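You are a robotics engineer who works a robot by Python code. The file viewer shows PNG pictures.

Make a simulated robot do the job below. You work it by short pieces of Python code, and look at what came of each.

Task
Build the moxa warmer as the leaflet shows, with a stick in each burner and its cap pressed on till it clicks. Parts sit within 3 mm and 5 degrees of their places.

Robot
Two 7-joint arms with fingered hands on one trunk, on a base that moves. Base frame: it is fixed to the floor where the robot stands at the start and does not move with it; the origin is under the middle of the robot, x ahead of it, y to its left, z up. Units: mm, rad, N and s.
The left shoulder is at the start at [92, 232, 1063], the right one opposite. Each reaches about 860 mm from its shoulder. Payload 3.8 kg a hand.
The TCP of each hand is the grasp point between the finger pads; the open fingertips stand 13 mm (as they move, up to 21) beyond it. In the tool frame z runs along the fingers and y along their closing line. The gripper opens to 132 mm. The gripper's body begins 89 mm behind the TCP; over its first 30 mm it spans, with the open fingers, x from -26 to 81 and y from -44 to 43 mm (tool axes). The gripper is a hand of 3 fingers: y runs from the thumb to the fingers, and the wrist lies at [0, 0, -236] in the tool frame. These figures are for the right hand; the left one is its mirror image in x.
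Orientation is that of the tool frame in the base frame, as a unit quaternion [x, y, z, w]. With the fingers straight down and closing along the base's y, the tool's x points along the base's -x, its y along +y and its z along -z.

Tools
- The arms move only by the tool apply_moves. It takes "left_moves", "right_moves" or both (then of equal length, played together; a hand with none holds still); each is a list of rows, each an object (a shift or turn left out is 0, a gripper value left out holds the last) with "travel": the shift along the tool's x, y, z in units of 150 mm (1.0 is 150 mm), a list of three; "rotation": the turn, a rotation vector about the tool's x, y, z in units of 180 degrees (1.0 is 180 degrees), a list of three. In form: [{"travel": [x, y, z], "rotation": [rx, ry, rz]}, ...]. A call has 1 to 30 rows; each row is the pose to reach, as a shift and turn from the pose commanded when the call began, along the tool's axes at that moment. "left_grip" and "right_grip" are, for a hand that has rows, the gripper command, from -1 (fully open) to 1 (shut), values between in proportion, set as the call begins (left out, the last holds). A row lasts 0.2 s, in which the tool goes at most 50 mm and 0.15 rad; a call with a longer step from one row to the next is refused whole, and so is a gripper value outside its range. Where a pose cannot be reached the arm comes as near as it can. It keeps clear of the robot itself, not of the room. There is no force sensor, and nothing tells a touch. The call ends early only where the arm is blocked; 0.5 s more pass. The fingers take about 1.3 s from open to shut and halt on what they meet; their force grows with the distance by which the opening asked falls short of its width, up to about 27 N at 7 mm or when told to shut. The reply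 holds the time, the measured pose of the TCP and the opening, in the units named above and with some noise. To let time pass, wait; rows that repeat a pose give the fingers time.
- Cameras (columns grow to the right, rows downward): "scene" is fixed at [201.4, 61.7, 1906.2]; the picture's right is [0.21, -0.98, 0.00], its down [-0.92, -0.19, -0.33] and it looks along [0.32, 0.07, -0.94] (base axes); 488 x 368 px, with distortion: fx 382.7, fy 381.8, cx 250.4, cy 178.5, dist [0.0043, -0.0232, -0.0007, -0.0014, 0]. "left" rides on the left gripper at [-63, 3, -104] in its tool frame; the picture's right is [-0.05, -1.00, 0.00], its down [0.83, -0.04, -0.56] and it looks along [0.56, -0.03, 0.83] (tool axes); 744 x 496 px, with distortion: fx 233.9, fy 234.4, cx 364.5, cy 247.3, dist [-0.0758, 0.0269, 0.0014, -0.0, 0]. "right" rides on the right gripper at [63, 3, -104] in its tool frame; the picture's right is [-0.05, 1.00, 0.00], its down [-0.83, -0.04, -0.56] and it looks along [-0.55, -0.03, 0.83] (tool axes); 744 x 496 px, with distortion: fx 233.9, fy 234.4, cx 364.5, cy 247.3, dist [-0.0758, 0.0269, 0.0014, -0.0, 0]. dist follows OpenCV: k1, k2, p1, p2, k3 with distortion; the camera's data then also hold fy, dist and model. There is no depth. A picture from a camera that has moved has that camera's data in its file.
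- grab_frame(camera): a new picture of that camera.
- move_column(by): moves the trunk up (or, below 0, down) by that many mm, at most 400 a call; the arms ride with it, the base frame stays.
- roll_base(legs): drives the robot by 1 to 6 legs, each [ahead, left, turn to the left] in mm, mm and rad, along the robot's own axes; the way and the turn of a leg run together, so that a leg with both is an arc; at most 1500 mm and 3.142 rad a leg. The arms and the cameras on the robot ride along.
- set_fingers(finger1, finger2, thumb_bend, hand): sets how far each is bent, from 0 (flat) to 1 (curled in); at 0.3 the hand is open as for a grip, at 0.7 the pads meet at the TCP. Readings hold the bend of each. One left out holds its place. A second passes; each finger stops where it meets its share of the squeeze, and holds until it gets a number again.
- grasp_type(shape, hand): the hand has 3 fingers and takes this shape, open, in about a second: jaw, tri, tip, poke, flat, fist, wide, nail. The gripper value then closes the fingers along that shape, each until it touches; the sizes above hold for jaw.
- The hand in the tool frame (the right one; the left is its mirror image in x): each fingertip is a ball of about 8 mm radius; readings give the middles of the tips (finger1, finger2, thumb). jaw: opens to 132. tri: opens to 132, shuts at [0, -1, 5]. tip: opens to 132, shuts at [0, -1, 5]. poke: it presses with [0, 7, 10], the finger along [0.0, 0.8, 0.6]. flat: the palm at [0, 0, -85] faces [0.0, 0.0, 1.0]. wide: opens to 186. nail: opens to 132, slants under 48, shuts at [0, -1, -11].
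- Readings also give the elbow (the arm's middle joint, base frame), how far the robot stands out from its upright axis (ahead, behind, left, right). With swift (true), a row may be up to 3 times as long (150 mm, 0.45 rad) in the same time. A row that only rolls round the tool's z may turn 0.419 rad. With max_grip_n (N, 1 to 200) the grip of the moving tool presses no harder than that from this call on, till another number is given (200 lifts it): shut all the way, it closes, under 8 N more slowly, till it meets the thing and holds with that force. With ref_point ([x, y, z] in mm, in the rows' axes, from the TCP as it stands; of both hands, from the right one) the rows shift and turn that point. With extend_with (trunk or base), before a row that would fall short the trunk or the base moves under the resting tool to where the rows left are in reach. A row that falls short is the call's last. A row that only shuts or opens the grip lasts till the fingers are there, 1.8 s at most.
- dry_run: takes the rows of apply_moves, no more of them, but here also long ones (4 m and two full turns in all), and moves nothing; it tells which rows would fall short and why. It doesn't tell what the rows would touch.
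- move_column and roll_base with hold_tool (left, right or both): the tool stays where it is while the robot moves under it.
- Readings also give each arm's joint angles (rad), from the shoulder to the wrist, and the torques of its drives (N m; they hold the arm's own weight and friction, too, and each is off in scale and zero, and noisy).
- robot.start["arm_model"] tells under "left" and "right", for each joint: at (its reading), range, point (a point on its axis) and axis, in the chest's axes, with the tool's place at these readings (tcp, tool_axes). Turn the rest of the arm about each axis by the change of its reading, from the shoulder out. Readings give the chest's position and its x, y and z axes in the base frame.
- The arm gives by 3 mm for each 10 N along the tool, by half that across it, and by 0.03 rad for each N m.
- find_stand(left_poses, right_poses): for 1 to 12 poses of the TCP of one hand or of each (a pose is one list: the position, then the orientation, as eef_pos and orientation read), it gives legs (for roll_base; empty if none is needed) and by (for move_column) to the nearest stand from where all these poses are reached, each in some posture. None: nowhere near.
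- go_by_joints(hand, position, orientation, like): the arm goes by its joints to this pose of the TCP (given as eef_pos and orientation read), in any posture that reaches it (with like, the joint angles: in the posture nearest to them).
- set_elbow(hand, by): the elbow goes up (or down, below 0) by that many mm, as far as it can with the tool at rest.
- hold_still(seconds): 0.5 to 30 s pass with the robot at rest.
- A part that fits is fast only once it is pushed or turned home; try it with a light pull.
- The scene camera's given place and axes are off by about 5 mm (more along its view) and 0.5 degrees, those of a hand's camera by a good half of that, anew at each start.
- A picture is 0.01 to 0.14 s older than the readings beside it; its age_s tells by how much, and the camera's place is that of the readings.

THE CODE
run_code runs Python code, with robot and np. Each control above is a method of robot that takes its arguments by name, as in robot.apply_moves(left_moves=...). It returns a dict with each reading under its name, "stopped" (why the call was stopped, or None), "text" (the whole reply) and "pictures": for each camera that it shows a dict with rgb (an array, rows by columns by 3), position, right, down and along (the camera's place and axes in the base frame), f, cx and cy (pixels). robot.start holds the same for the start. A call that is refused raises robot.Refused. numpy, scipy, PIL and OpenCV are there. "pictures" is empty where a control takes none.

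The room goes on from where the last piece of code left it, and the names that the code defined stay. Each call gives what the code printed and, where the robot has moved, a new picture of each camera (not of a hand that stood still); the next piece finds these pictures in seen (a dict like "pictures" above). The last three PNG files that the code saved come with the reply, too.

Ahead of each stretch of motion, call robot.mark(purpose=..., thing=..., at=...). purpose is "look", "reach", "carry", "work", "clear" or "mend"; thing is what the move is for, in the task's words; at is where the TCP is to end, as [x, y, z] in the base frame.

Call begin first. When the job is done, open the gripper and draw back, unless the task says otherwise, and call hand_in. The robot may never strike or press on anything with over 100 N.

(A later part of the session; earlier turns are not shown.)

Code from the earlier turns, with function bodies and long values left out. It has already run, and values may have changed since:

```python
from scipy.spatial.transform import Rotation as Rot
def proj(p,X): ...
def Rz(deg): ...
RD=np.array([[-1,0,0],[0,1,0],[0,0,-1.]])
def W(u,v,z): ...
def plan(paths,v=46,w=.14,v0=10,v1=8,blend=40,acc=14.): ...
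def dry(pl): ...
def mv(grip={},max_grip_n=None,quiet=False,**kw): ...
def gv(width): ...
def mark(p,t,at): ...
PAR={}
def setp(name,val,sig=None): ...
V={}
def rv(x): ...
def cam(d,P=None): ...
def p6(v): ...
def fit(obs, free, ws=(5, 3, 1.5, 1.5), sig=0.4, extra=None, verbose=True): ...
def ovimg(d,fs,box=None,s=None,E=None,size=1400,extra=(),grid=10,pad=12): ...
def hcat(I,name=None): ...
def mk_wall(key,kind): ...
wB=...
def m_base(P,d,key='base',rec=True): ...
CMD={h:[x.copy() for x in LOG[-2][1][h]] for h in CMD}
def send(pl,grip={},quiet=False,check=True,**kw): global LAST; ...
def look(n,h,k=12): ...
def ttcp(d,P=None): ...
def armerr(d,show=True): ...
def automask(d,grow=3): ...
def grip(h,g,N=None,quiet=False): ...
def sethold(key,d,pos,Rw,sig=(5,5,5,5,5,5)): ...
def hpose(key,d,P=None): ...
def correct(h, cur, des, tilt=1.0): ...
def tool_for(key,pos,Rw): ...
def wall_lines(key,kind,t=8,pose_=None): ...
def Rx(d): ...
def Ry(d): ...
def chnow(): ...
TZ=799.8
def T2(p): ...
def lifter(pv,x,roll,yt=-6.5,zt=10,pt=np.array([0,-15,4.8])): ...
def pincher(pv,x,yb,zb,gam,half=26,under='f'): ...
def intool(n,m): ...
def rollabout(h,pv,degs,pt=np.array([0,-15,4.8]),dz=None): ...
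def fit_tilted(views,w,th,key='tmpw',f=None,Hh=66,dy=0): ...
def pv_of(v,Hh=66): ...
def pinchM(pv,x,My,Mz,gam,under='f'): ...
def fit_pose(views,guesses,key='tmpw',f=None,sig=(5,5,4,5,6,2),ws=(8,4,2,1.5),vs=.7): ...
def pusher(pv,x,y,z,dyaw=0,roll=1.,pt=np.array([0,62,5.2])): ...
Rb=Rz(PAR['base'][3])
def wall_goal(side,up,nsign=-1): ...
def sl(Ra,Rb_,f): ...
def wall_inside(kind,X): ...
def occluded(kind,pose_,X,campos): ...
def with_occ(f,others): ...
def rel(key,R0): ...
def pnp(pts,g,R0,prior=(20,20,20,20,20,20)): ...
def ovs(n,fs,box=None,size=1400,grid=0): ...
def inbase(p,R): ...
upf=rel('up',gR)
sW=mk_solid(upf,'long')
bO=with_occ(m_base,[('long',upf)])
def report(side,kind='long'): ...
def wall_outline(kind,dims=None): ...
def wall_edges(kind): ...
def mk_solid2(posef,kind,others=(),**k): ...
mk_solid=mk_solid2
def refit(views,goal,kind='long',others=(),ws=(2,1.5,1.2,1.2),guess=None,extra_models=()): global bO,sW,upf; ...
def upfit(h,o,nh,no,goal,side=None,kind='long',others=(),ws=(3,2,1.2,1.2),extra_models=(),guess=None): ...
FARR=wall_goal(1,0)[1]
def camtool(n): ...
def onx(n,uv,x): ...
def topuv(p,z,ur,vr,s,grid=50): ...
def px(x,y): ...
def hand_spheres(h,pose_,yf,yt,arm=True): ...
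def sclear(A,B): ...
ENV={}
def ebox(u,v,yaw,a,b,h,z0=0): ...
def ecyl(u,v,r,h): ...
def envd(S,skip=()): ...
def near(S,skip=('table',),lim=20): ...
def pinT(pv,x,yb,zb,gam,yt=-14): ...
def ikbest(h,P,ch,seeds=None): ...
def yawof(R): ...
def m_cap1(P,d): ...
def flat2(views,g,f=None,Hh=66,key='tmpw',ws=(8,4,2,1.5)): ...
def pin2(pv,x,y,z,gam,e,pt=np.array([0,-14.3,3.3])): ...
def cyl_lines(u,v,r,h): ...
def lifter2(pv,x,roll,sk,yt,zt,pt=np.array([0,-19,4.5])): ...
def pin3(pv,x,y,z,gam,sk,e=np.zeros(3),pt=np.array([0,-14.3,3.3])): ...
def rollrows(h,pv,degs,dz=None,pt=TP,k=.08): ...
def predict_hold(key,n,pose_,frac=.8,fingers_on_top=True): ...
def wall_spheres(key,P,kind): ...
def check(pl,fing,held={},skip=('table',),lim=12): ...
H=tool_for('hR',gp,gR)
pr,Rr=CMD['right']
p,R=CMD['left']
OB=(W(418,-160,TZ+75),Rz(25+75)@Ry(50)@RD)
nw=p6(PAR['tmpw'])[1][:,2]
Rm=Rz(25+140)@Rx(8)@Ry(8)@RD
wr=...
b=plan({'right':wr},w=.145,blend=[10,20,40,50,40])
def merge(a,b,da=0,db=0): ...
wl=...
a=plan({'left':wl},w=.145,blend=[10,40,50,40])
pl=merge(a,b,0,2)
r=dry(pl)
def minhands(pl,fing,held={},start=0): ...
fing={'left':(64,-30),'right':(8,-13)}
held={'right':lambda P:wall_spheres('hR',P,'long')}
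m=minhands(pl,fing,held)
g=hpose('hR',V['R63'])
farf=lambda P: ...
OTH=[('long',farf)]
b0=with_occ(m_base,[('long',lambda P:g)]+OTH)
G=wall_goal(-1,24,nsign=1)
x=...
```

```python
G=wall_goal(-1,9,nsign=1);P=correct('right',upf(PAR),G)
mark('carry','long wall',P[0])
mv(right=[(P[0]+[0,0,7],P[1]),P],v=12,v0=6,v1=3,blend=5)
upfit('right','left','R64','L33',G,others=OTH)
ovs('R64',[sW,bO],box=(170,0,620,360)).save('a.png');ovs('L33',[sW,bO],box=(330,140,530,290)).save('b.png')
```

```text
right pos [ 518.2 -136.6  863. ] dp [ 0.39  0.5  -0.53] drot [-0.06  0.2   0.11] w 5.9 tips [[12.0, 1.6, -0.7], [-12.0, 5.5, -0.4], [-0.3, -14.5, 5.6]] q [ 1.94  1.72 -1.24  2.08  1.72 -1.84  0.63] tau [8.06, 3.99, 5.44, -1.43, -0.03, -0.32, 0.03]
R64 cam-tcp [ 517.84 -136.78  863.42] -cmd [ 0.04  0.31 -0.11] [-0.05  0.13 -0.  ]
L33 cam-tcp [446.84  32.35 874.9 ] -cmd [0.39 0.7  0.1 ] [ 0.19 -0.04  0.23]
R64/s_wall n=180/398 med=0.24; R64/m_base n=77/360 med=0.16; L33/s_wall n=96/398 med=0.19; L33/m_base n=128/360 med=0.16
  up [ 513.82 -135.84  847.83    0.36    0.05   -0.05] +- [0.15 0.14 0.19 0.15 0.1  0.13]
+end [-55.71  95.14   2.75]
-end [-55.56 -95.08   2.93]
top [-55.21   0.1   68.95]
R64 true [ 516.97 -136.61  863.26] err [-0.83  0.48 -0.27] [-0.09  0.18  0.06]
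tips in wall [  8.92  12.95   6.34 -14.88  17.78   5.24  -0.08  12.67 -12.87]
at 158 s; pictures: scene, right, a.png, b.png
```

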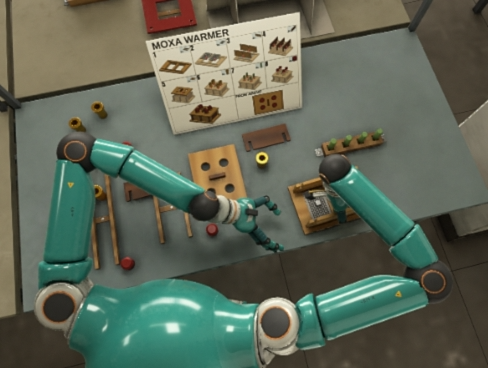

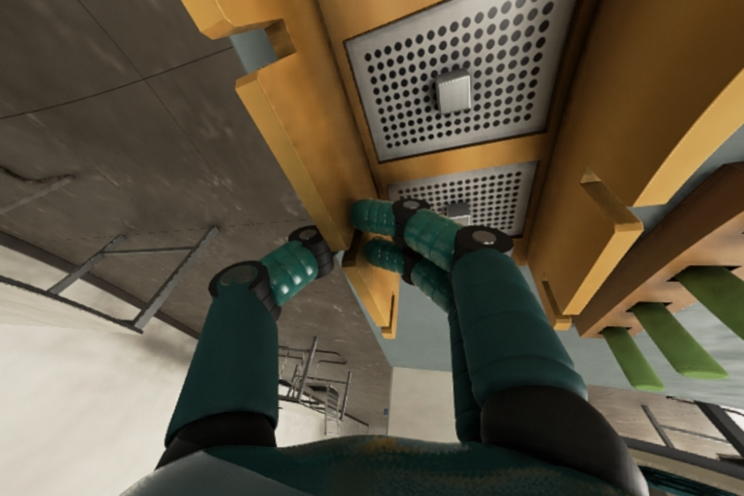

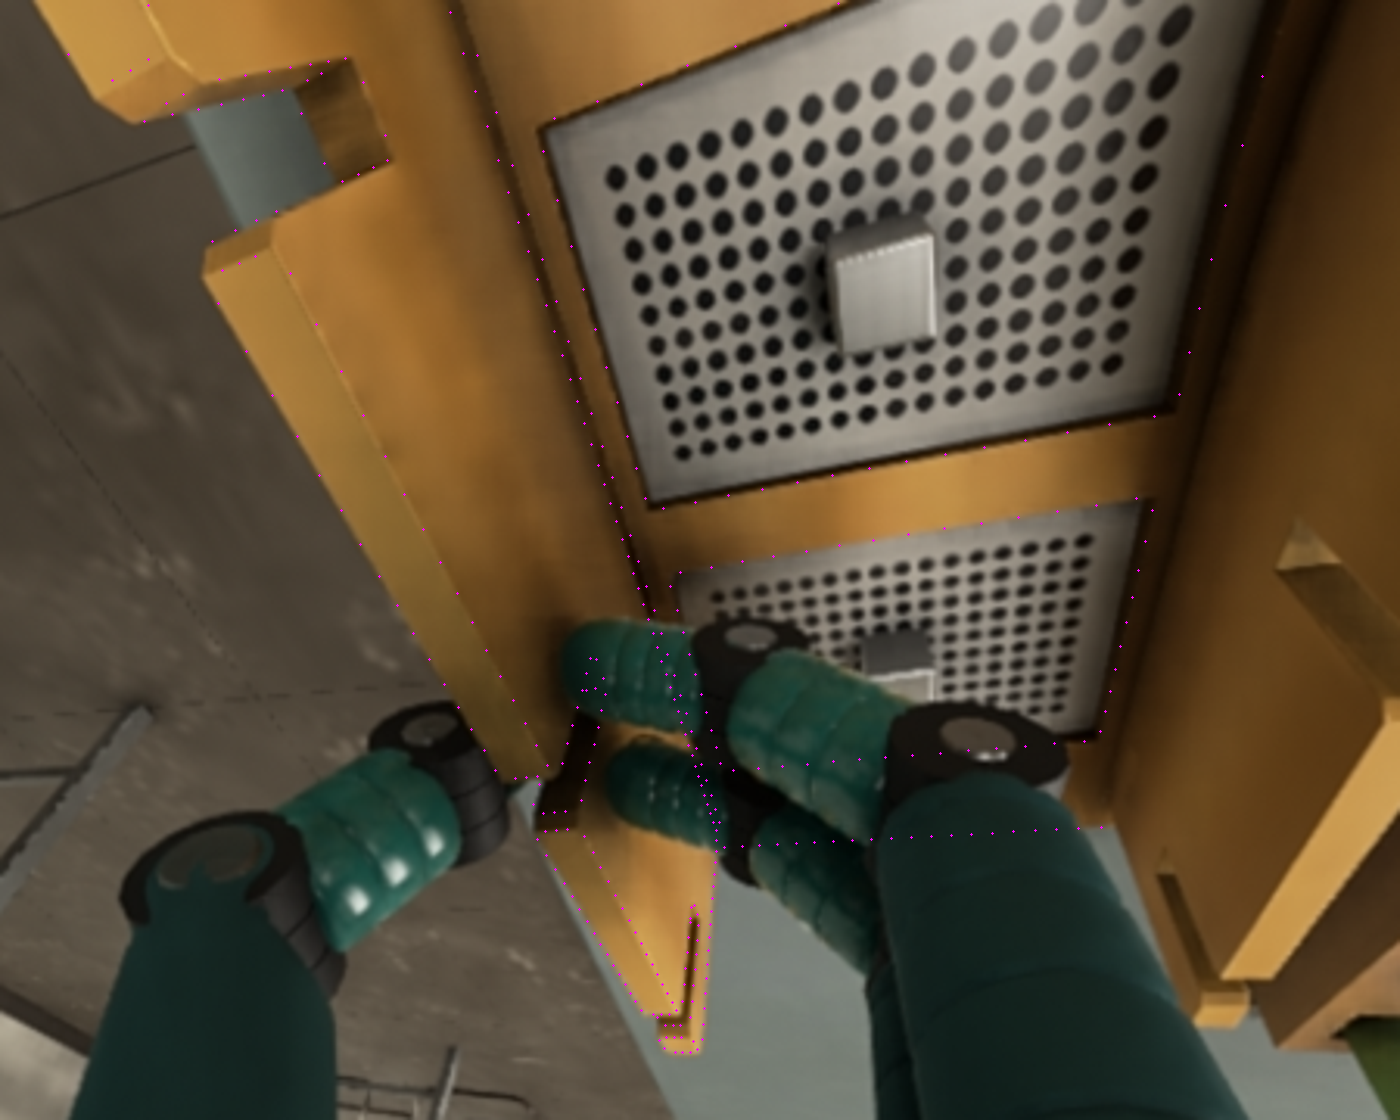

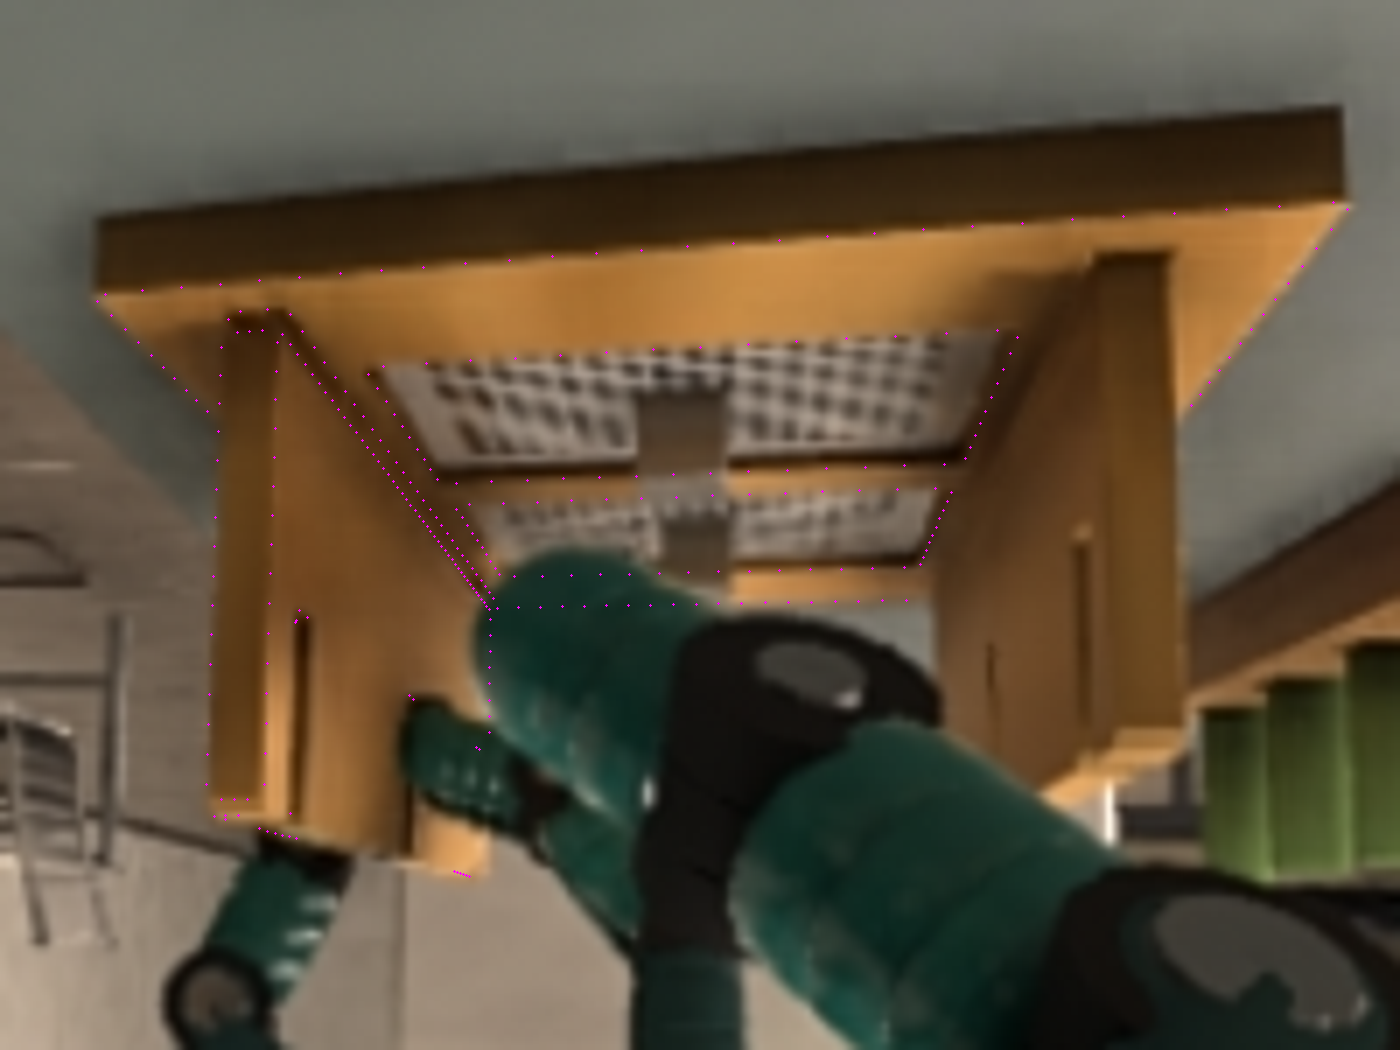

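```python
G=wall_goal(-1,3,nsign=1);P=correct('right',upf(PAR),G,tilt=.6);print(P[0]-CMD['right'][0])
mark('work','long wall',P[0]-[0,0,3])
send({'right':[(P[0]+[0,0,z],P[1]) for z in(4.8,3.5,2.2,1,0)]},quiet=True)
upfit('right','left','R65','L34',G,others=OTH)
ovs('L34',[sW,bO],box=(330,140,530,290)).save('b.png')
```

```text
[ 0.29  0.07 -5.86]
R65 cam-tcp [ 517.63 -136.75  858.72] -cmd [-0.47  0.27  1.05] [-0.03 -0.26  0.09]
L34 cam-tcp [446.67  32.35 874.62] -cmd [ 0.22  0.7  -0.18] [ 0.23 -0.03  0.2 ]
R65/s_wall n=156/398 med=0.25; R65/m_base n=59/360 med=0.19; L34/s_wall n=54/398 med=0.24; L34/m_base n=120/360 med=0.16
  up [ 513.99 -136.05  842.47   -0.39   -0.04   -0.23] +- [0.17 0.14 0.22 0.26 0.11 0.14]
+end [-55.09  94.78  -2.94]
-end [-55.23 -95.44  -2.2 ]
top [-55.6   -0.07  63.54]
R65 true [ 516.88 -136.89  857.92] err [-1.22  0.13  0.25] [-0.11 -0.23  0.1 ]
tips in wall [  8.96  12.91   6.26 -14.85  17.75   5.2   -0.08  12.7  -12.94]
at 159 s; pictures: scene, right, b.png
```

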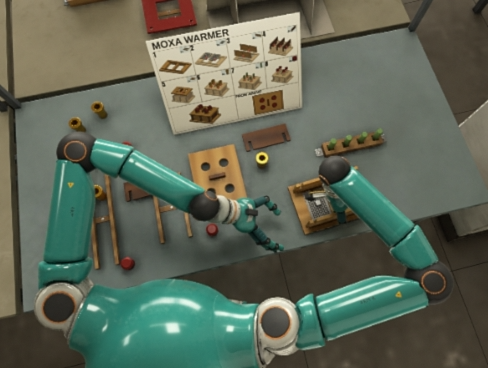

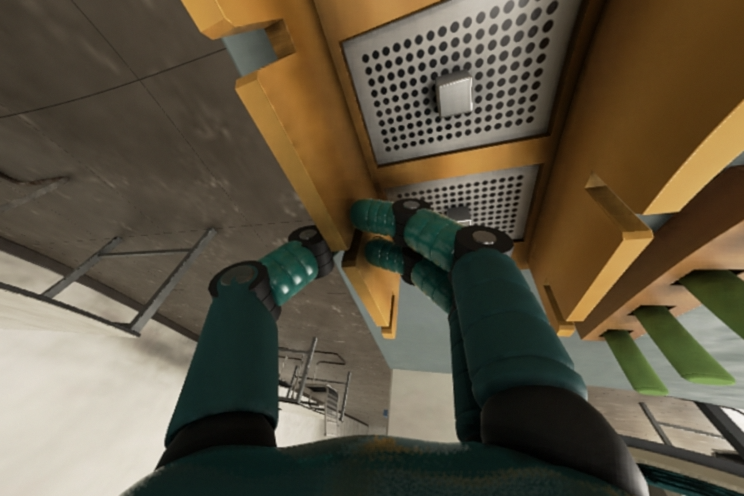

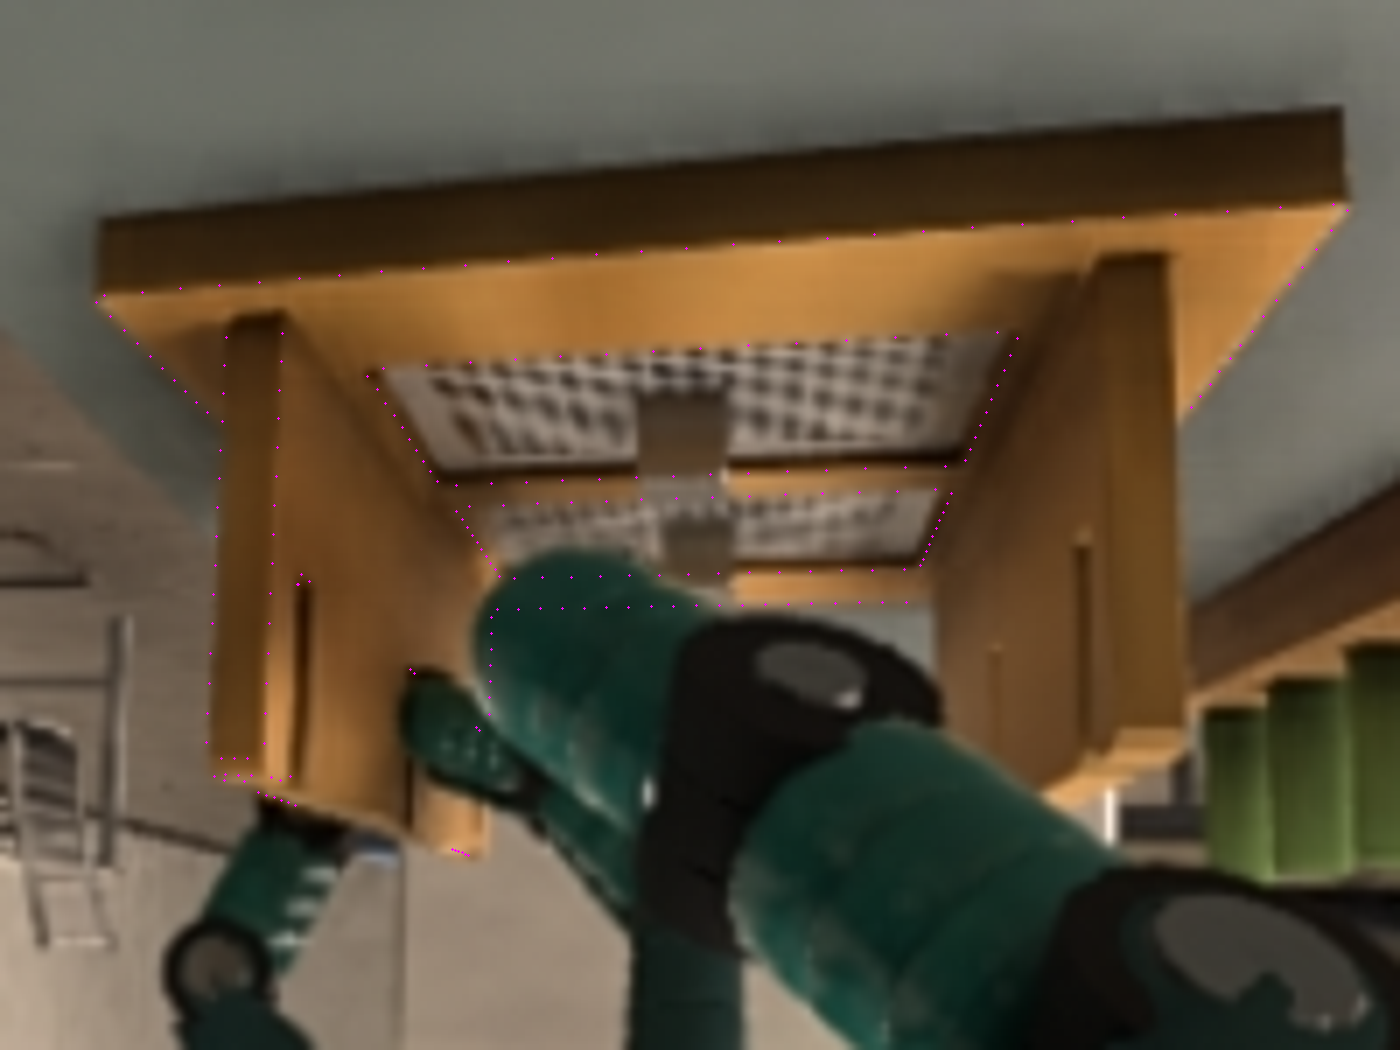

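```python
p,R=CMD['right'];dx=.4*Rb[:,0]
send({'right':[(p+dx*f+[0,0,-4.3*f],R) for f in(.4,.8,1)]},quiet=True)
G=wall_goal(-1,0,nsign=1)
upfit('right','left','R66','L35',G,others=OTH)
PAR['nearwall']=PAR['up'].copy();NEARR=G[1]
for n in('L23','L25','L31'):automask(V[n])
setp('crB',PAR['crB'],[3,3,3,3,3,3]);sB=mk_solid(lambda P:p6(P['crB']),'cross')
fit([(n,wB) for n in('L23','L25','L31')]+[('L21',wB)],['crB'],ws=(6,4,2,1.5),verbose=2)
pw,Rw=p6(PAR['crB']);print([T2(pw+Rw@[x,y,-8])-[0,0,TZ] for x in(72,0,-72) for y in(30,-30)])
hcat([ovimg(V['L21'],[wB],box=(150,0,330,270),grid=0,size=900),ovimg(V['L25'],[wB],box=(200,0,660,230),grid=0,size=900)]).save('a.png')
```

```text
R66 cam-tcp [ 517.99 -137.08  854.65] -cmd [-0.46 -0.25  1.28] [-0.12 -0.12  0.12]
L35 cam-tcp [446.69  32.45 874.63] -cmd [ 0.23  0.81 -0.17] [ 0.22 -0.04  0.21]
R66/s_wall n=159/398 med=0.29; R66/m_base n=58/360 med=0.16; L35/s_wall n=65/398 med=0.16; L35/m_base n=118/360 med=0.14
  up [ 514.28 -136.1   839.05    0.02    0.01   -0.04] +- [0.18 0.13 0.2  0.29 0.11 0.13]
+end [-55.18  94.7   -6.03]
-end [-55.14 -95.52  -5.9 ]
top [-55.14  -0.37  60.15]
R66 true [ 517.35 -136.95  854.29] err [-1.1  -0.12  0.92] [-0.14 -0.12  0.1 ]
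tips in wall [  8.9   12.71   6.33 -14.89  17.61   5.22  -0.12  12.43 -12.88]
L23/m_wall n=60/128 med=0.28; L25/m_wall n=99/128 med=0.39; L31/m_wall n=37/128 med=0.71; L21/m_wall n=59/128 med=0.33
  crB [487.95 426.7  819.18 114.93  -0.87   9.36] +- [0.06 0.07 0.11 0.05 0.28 0.13]
[array([592.86, 250.25,  -0.67]), array([652.86, 250.25,   0.23]), array([592.68, 179.21,  11.03]), array([652.68, 179.2 ,  11.94]), array([592.5 , 108.16,  22.74]), array([652.5 , 108.16,  23.65])]
at 160 s; pictures: scene, right, a.png
```

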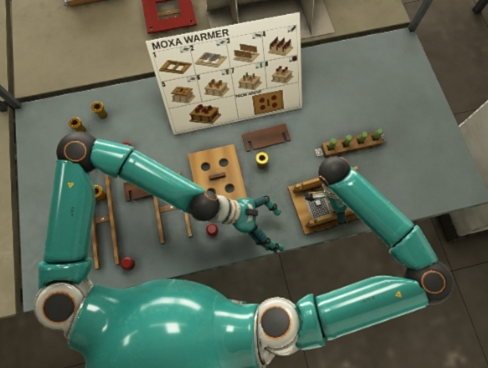

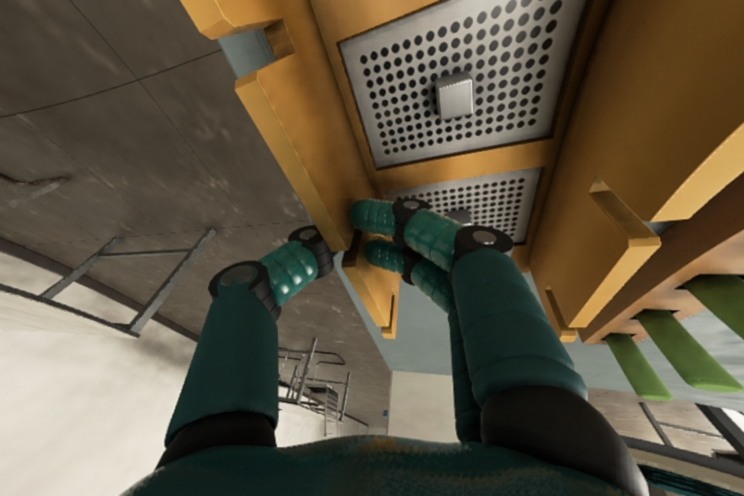

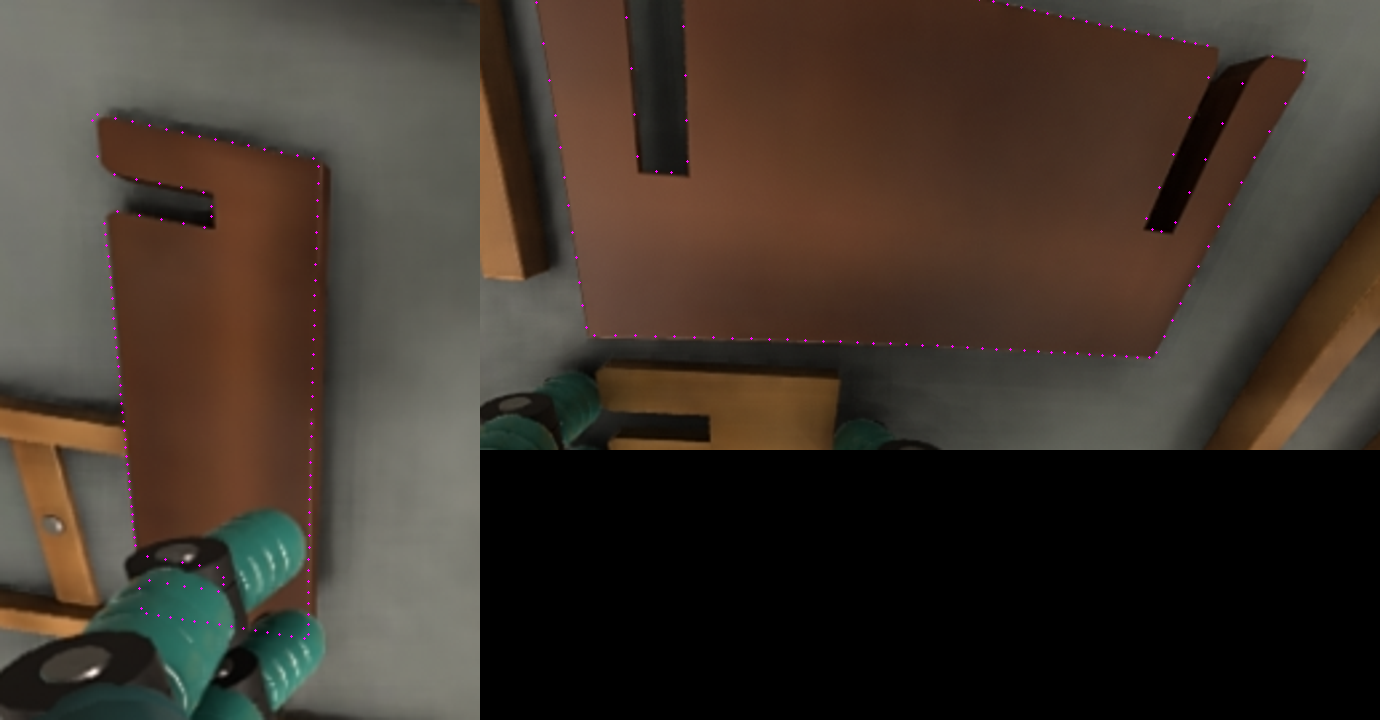

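```python
nearf=lambda P:(P['nearwall'][:3],NEARR@rv(P['nearwall'][3:]));OTH=[('long',farf),('long',nearf)]
ENV['nearw']=ebox(404.7,-340.5,4,8,190,72)
pw,Rw=p6(PAR['crB']);Rg=Rw@RD;pg=pw+Rw@[-55,0,-4]-Rg@[0,0,4.7]
HW=(W(625,-30,TZ+135),Rz(25-5)@Rx(-45)@Rz(0))   # handover pose of the wall: local y (slot edge) to the lower left
def pin_on(wp,x=0,s_in=17,back=0,Hh=60):
    R=wp[1]@np.array([[-1,0,0],[0,0,1],[0,1,0.]]).T if False else wp[1]@np.c_[[-1,0,0],[0,0,1],[0,1,0]]
    return wp[0]+wp[1]@np.array([x,-Hh/2+s_in-back,-4])-R@[0,0,4.7],R
PH=pin_on(HW,back=45);print(np.linalg.det(PH[1]),T2(PH[0]),Rot.from_matrix(PH[1]@RD.T).as_euler('ZYX',degrees=True))
HL=(HW[0]+HW[1]@[-55,0,-4]-HW[1]@RD@[0,0,4.7],HW[1]@RD)
print(ikbest('left',HL,chnow()),ikbest('right',pin_on(HW),chnow()),ikbest('left',(pg,Rg),chnow()),sep='\n')
print(sclear(hand_spheres('left',HL,38,-38),hand_spheres('right',pin_on(HW),25,-25)),near(hand_spheres('left',(pg,Rg),44,-44),skip=('crB',)))
print(near(hand_spheres('right',CMD['right'],74,-75),skip=('nearw',),lim=30))
```

```text
0.9999999999999997 [620.89 -76.98 976.31] [20.  0. 45.]
(array([ 1.9 ,  1.11, -0.94,  2.17, -1.56,  1.03,  0.23]), np.float64(2.878109679425752e-13), np.float64(0.34651288594226637), array([ 399.74,  657.5 , 1031.05]))
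(array([ 1.77,  1.02, -0.72,  1.62,  2.06, -1.45, -0.79]), np.float64(2.007646660177748e-13), np.float64(0.5611073348596136), array([ 478.75, -155.38,  992.51]))
(array([ 2.08,  1.28, -1.33,  2.15, -1.44,  1.35,  1.69]), np.float64(3.247953153368186e-13), np.float64(0.3670396934132225), array([ 369.33,  683.61, 1075.41]))
(np.float64(18.4), 33, 7) {'r2a': 11.9, 'table': 13.5, 'r2b': 18.0}
{'knobs': 10.6, 'farw': 12.7, 'base': 13.2, 'table': 25.2}
at 160 s; pictures: none, as the robot has not moved
```

```python
mark('clear','long wall',CMD['right'][0]+[0,0,70])
LAST=robot.grasp_type(shape='jaw',hand='right');print(LAST['stopped'],LAST['right_fingertips'])
pr,Rr=CMD['right'];p,R=CMD['left']
PW=pin_on(HW,back=75);PW=(PW[0]+W(0,-40,-25),PW[1])
wr=[(pr+[0,0,55],Rr),(W(500,-290,TZ+165),sl(Rr,PW[1],.5)),PW]
LH=(pg+Rg@[0,0,-28],Rg)
wl=[(W(470,-60,TZ+115),sl(R,Rg,.35)),(pg+[0,0,85]+W(-25,-30,0),sl(R,Rg,.9)),LH]
a=plan({'left':wl},v1=5,blend=40);b=plan({'right':wr},blend=[25,50])
pl=merge(a,b);r=dry(pl);fing={'left':(50,-46),'right':(60,-60)};check(pl,fing,skip=('table','nearw'));m=minhands(pl,fing);print(m);assert min(m)>12
mark('reach','cross wall',pg)
send(pl,grip={'left':gv(74),'right':gv(34)},max_grip_n=12)
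d=look('L36','left');automask(d);setp('v_L36',np.zeros(6),[1]*3+[.1]*3);setp('crB',PAR['crB'],[1,1,.4,1,.4,.3])
fit([('L36',wB)],['crB','v_L36'],ws=(4,2,1.5),verbose=2);eL,_=armerr(d);pw,Rw=p6(PAR['crB']);p,R=ttcp(d);print((np.array(d['tips'])@R.T+p-pw)@Rw)
ovimg(d,[wB],box=(100,0,644,420),grid=0).save('a.png')
```

```text
None [[11.8, 68.1, 7.0], [-11.6, 69.1, 7.4], [-0.3, -74.4, 3.5]]
18 rows: every row is in reach
left fingertips at the last pose, as now bent (base frame): [[439.0, 361.0, 848.0], [450.0, 340.0, 852.0], [534.0, 393.0, 854.0]]
right fingertips at the last pose, as now bent (base frame): [[589.0, 184.0, 1020.0], [612.0, 193.0, 1020.0], [637.0, 89.0, 916.0]]
[99.2, 131.9, 166.8, 194.7, 228.2, 264.2, 300.0, 328.4, 335.1, 328.3, 310.0, 286.2, 263.5, 242.1, 222.0, 205.1, 194.2, 188.6]
left pos [508.6 380.9 857.1] dp [ 0.2  -0.61  0.66] drot [ 0.01  0.09 -0.27] w 73.2 tips [[-12.1, 44.5, 4.8], [12.2, 44.0, 5.7], [-0.2, -45.4, 3.4]] q [ 2.54  1.31 -1.82  2.14 -1.25  1.14  1.59] tau [12.24, 0.81, 5.44, -1.52, -0.02, -0.19, 0.06]
right pos [618.8 137.2 973. ] dp [-0.61  0.76  0.48] drot [0.25 0.08 0.08] w 32.8 tips [[12.1, 25.4, 5.9], [-11.6, 24.9, 6.7], [-0.6, -25.8, 3.9]] q [ 1.95  1.24 -0.98  1.45  2.34 -1.49 -1.07] tau [13.11, 5.29, 6.15, -0.52, 0.76, 0.44, 0.06]
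L36 cam-tcp [509.05 383.09 857.26] -cmd [0.65 1.58 0.83] [-0.06  0.02 -0.17]
L36/m_wall n=80/128 med=0.10
  crB [488.7  426.41 819.27 114.99  -0.78   9.46] +- [0.72 0.73 0.37 0.15 0.38 0.25]
  v_L36 [-0.75  0.29 -0.59  0.03 -0.01 -0.  ] +- [0.72 0.73 0.43 0.1  0.1  0.1 ]
L36 true [508.26 383.41 856.63] err [-0.14  1.9   0.2 ] [-0.04  0.04 -0.17]
[[-40.45  44.43  24.31]
 [-64.75  44.03  23.38]
 [-52.72 -45.42  25.69]]
at 165 s; pictures: scene, right, left, a.png
```

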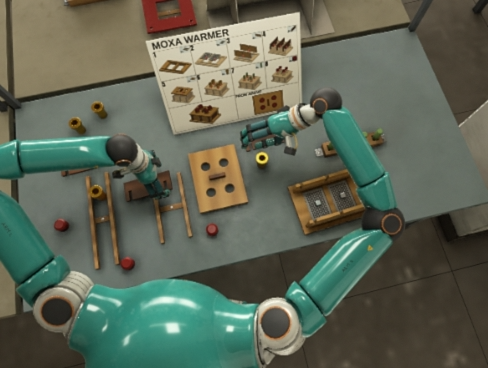

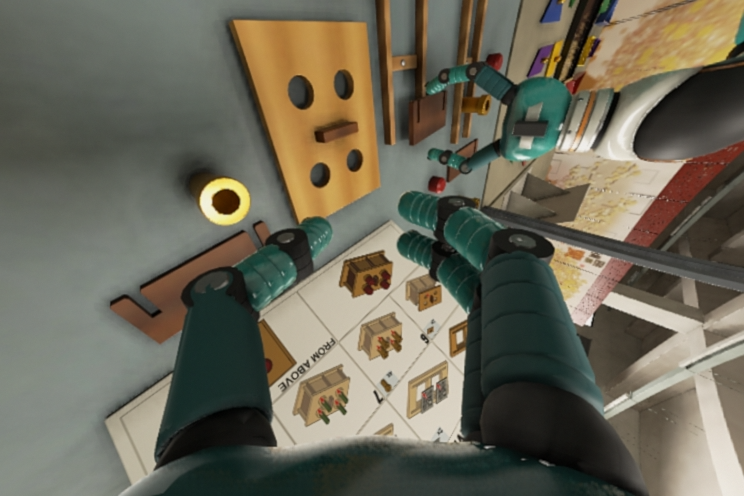

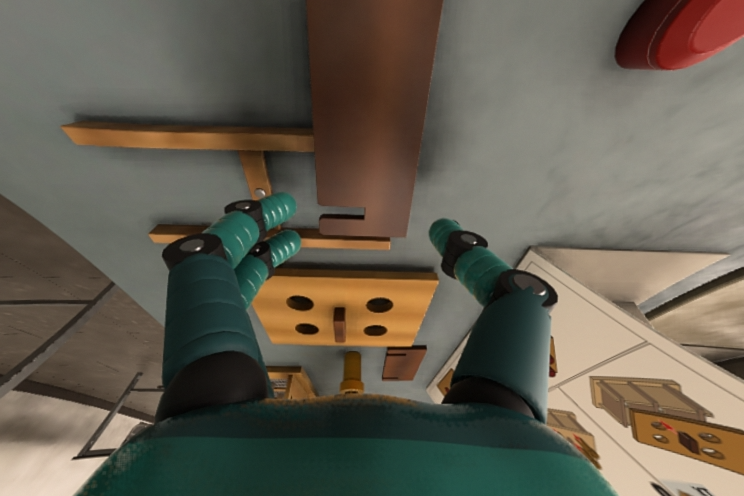

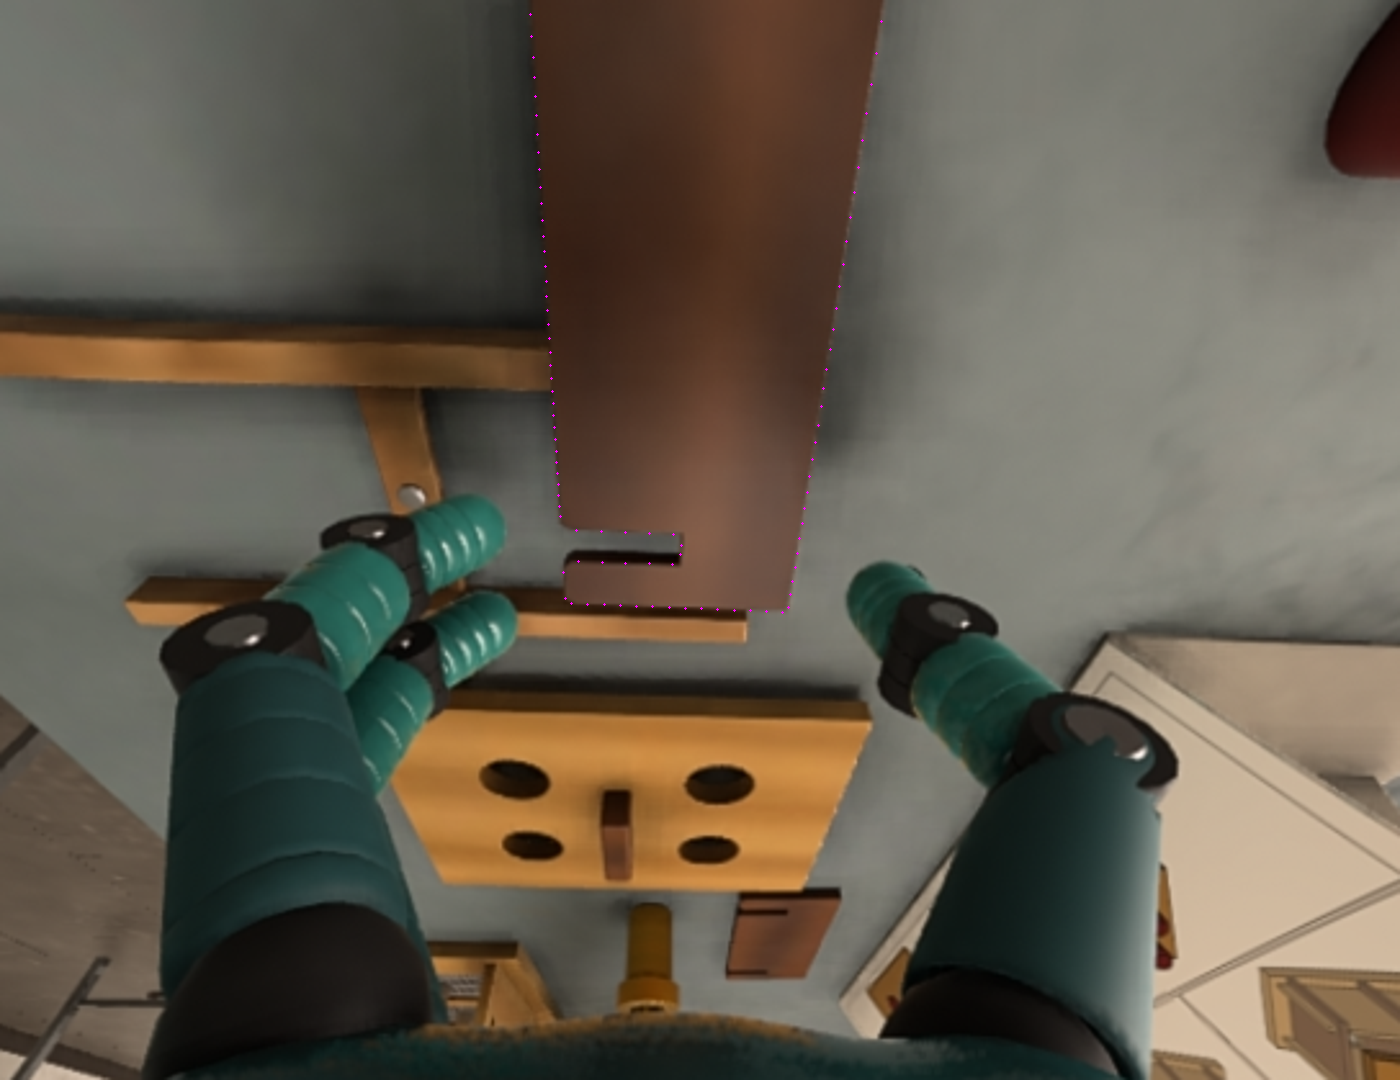

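```python
p,R=CMD['left'];g1=p+Rw@[-.7,.5,-28.7]
mark('reach','cross wall',g1)
mv(left=[(g1,R)],v=14,v1=3,quiet=True)
grip('left',1,N=10)
d=look('L37','left',4);automask(d);setp('v_L37',np.zeros(6),[1]*3+[.1]*3);setp('tmpc',PAR['crB'],[2,2,1.5,2,2,1]);wTc=mk_wall('tmpc','cross')
fit([('L37',wTc)],['tmpc','v_L37'],ws=(4,2,1.5),verbose=1);pw,Rw=p6(PAR['tmpc']);p,R=ttcp(d);print((np.array(d['tips'])@R.T+p-pw)@Rw)
sethold('hL',d,pw,Rw,sig=(2,2,2,4,3,4))
ovimg(d,[wTc],box=(100,0,644,420),grid=0).save('a.png')
```

```text
left pos [508.8 376.8 829.4] dp [-1.78  0.24  1.16] drot [-0.05  0.01 -0.11] w 55.4 tips [[-11.8, 35.8, 6.1], [11.9, 36.0, 5.4], [-0.3, -37.1, 4.0]] q [ 2.48  1.27 -1.84  2.15 -1.32  1.09  1.63] tau [13.13, 1.25, 5.58, -1.58, 0.02, -0.24, -0.01]
L37 cam-tcp [509.94 378.52 828.43] -cmd [-0.64  1.96  0.2 ] [-0.05  0.04 -0.16]
L37/m_wall n=58/128 med=0.09
  tmpc [488.49 426.93 819.42 114.27   0.     9.86] +- [0.92 0.96 0.84 0.2  0.86 0.42]
[[-42.25  36.14  -6.84]
 [-65.95  36.17  -6.34]
 [-53.23 -36.8   -3.69]]
at 167 s; pictures: scene, left, a.png
```

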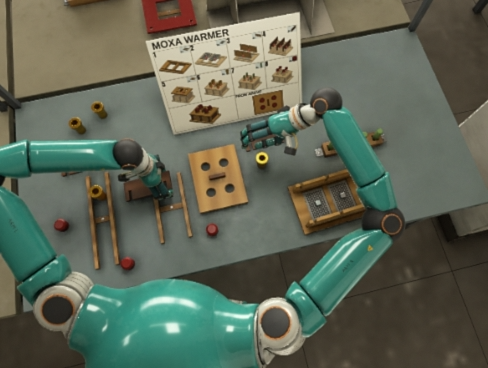

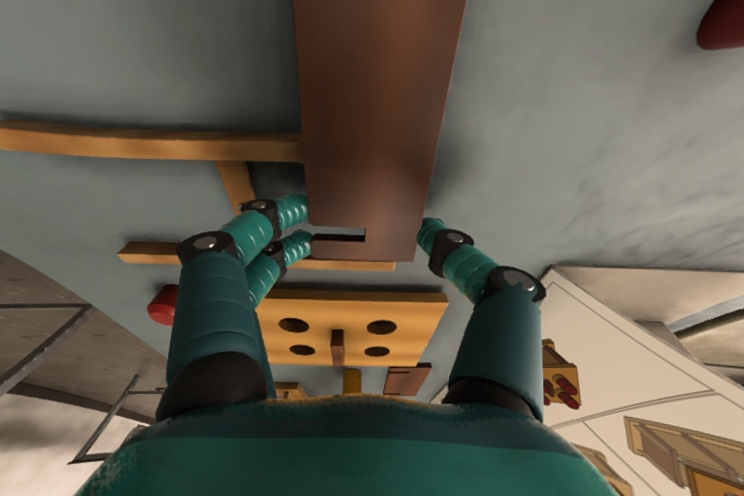

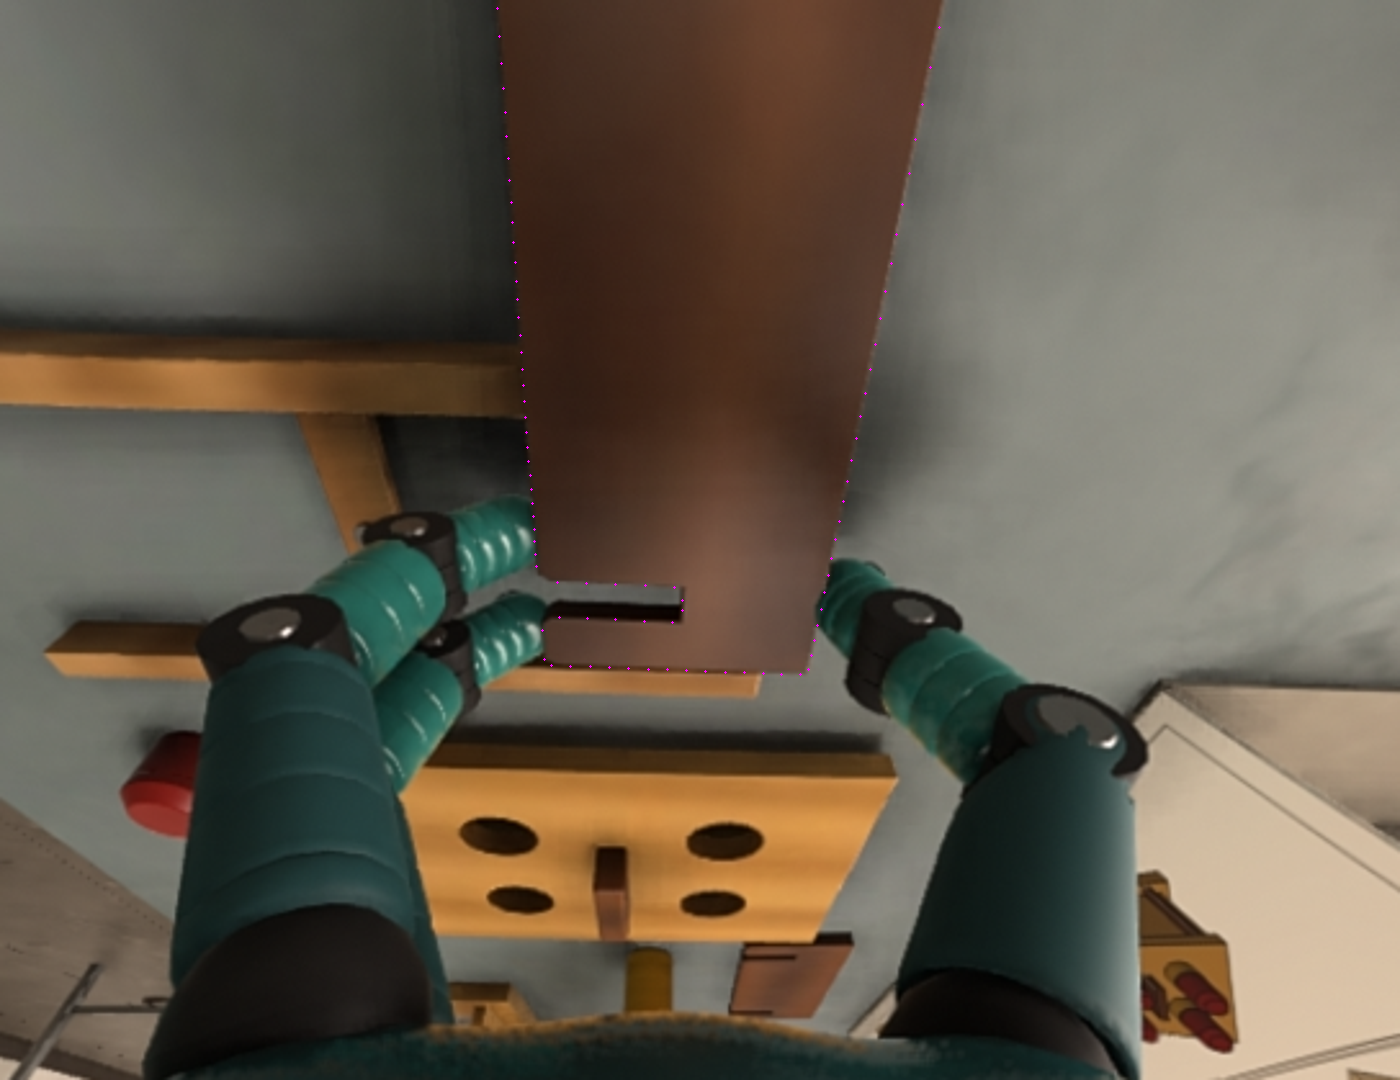

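```python
HL=tool_for('hL',*HW);p,R=CMD['left']
wl=[(p+[0,0,45],R),(W(600,70,TZ+115),sl(R,HL[1],.5)),HL]
PH=pin_on(HW,back=42)
a=plan({'left':wl},w=.145,blend=[20,40]);b=plan({'right':[PH]},v=15)
pl=merge(a,b,0,len(a['left'])-len(b['right']));r=dry(pl);fing={'left':(36,-37),'right':(25,-26)};held={'left':lambda P:wall_spheres('hL',P,'cross')}
check(pl,fing,held,skip=('crB',));m=minhands(pl,fing,held);print(m);assert min(m)>6
mark('carry','cross wall',HL[0])
send(pl,quiet=True)
look('L38','left',4);look('R67','right',4)
pw,Rw=hpose('hL',V['L38'])
def solidfit(views,g,kind,key='air',others=(),ws=(5,3,2,1.2),tries=((0,0,0),),vs=.6,extra=()):
    best=None;f=rel(key,g[1]);S=mk_solid(f,kind,others)
    for n in views:automask(V[n]);setp('v_'+n,np.zeros(6),[vs]*3+[.1]*3)
    for t in tries:
        for n in views:PAR['v_'+n]=np.zeros(6)
        setp(key,np.r_[g[0],t],[4]*3+[6]*3);E=fit([(n,S) for n in views]+list(extra),[key]+['v_'+n for n in views],ws=ws,verbose=False);sc=0
        for n,(u,nn,ok) in zip(views,E):
            r=((proj(cam(V[n]),np.concatenate([c['X'] for c in S(PAR,V[n])]))-u)*nn).sum(1);sc+=(ok&(np.abs(r)<.4)).sum()
        if best is None or sc>best[0]:best=(sc,{k:PAR[k].copy() for k in[key]+['v_'+n for n in views]})
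    PAR.update(best[1]);po=f(PAR);print('inliers',best[0],'shift',(po[0]-g[0])@g[1],'rot',PAR[key][3:])
    for n in views:
        p,R=ttcp(V[n]);print(n,'tips in wall',((np.array(V[n]['tips'])@R.T+p-po[0])@po[1]).ravel())
    return po,S
po,S=solidfit(['L38','R67'],(pw,Rw),'cross',tries=((0,0,0),(0,3,0),(-2,2,0)))
hcat([ovs('L38',[S],box=(220,0,520,320),size=900),ovs('R67',[S],box=(230,0,520,400),size=900)]).save('a.png')
```

```text
15 rows: every row is in reach
left fingertips at the last pose, as now bent (base frame): [[533.0, 242.0, 905.0], [510.0, 235.0, 905.0], [539.0, 192.0, 958.0]]
right fingertips at the last pose, as now bent (base frame): [[576.0, 211.0, 988.0], [598.0, 220.0, 987.0], [600.0, 180.0, 953.0]]
[205.7, 200.2, 200.0, 198.7, 193.2, 178.7, 164.9, 150.2, 132.6, 115.2, 86.8, 60.3, 39.4, 27.6, 23.1]
L38 cam-tcp [528.55 218.31 934.83] -cmd [ 0.04 -0.28  0.47] [ 0.16 -0.16  0.26]
R67 cam-tcp [592.63 194.54 974.76] -cmd [-1.89 -0.08  0.57] [ 0.15  0.   -0.1 ]
inliers 126 shift [-0.45  0.65 -1.05] rot [-0.48  1.43  0.11]
L38 tips in wall [-42.3   36.02  -5.84 -65.9   35.8   -6.21 -53.39 -37.22  -3.87]
R67 tips in wall [-13.35 -54.23  21.83  10.36 -53.55  21.79   0.3  -55.85 -29.13]
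at 171 s; pictures: scene, right, left, a.png
```

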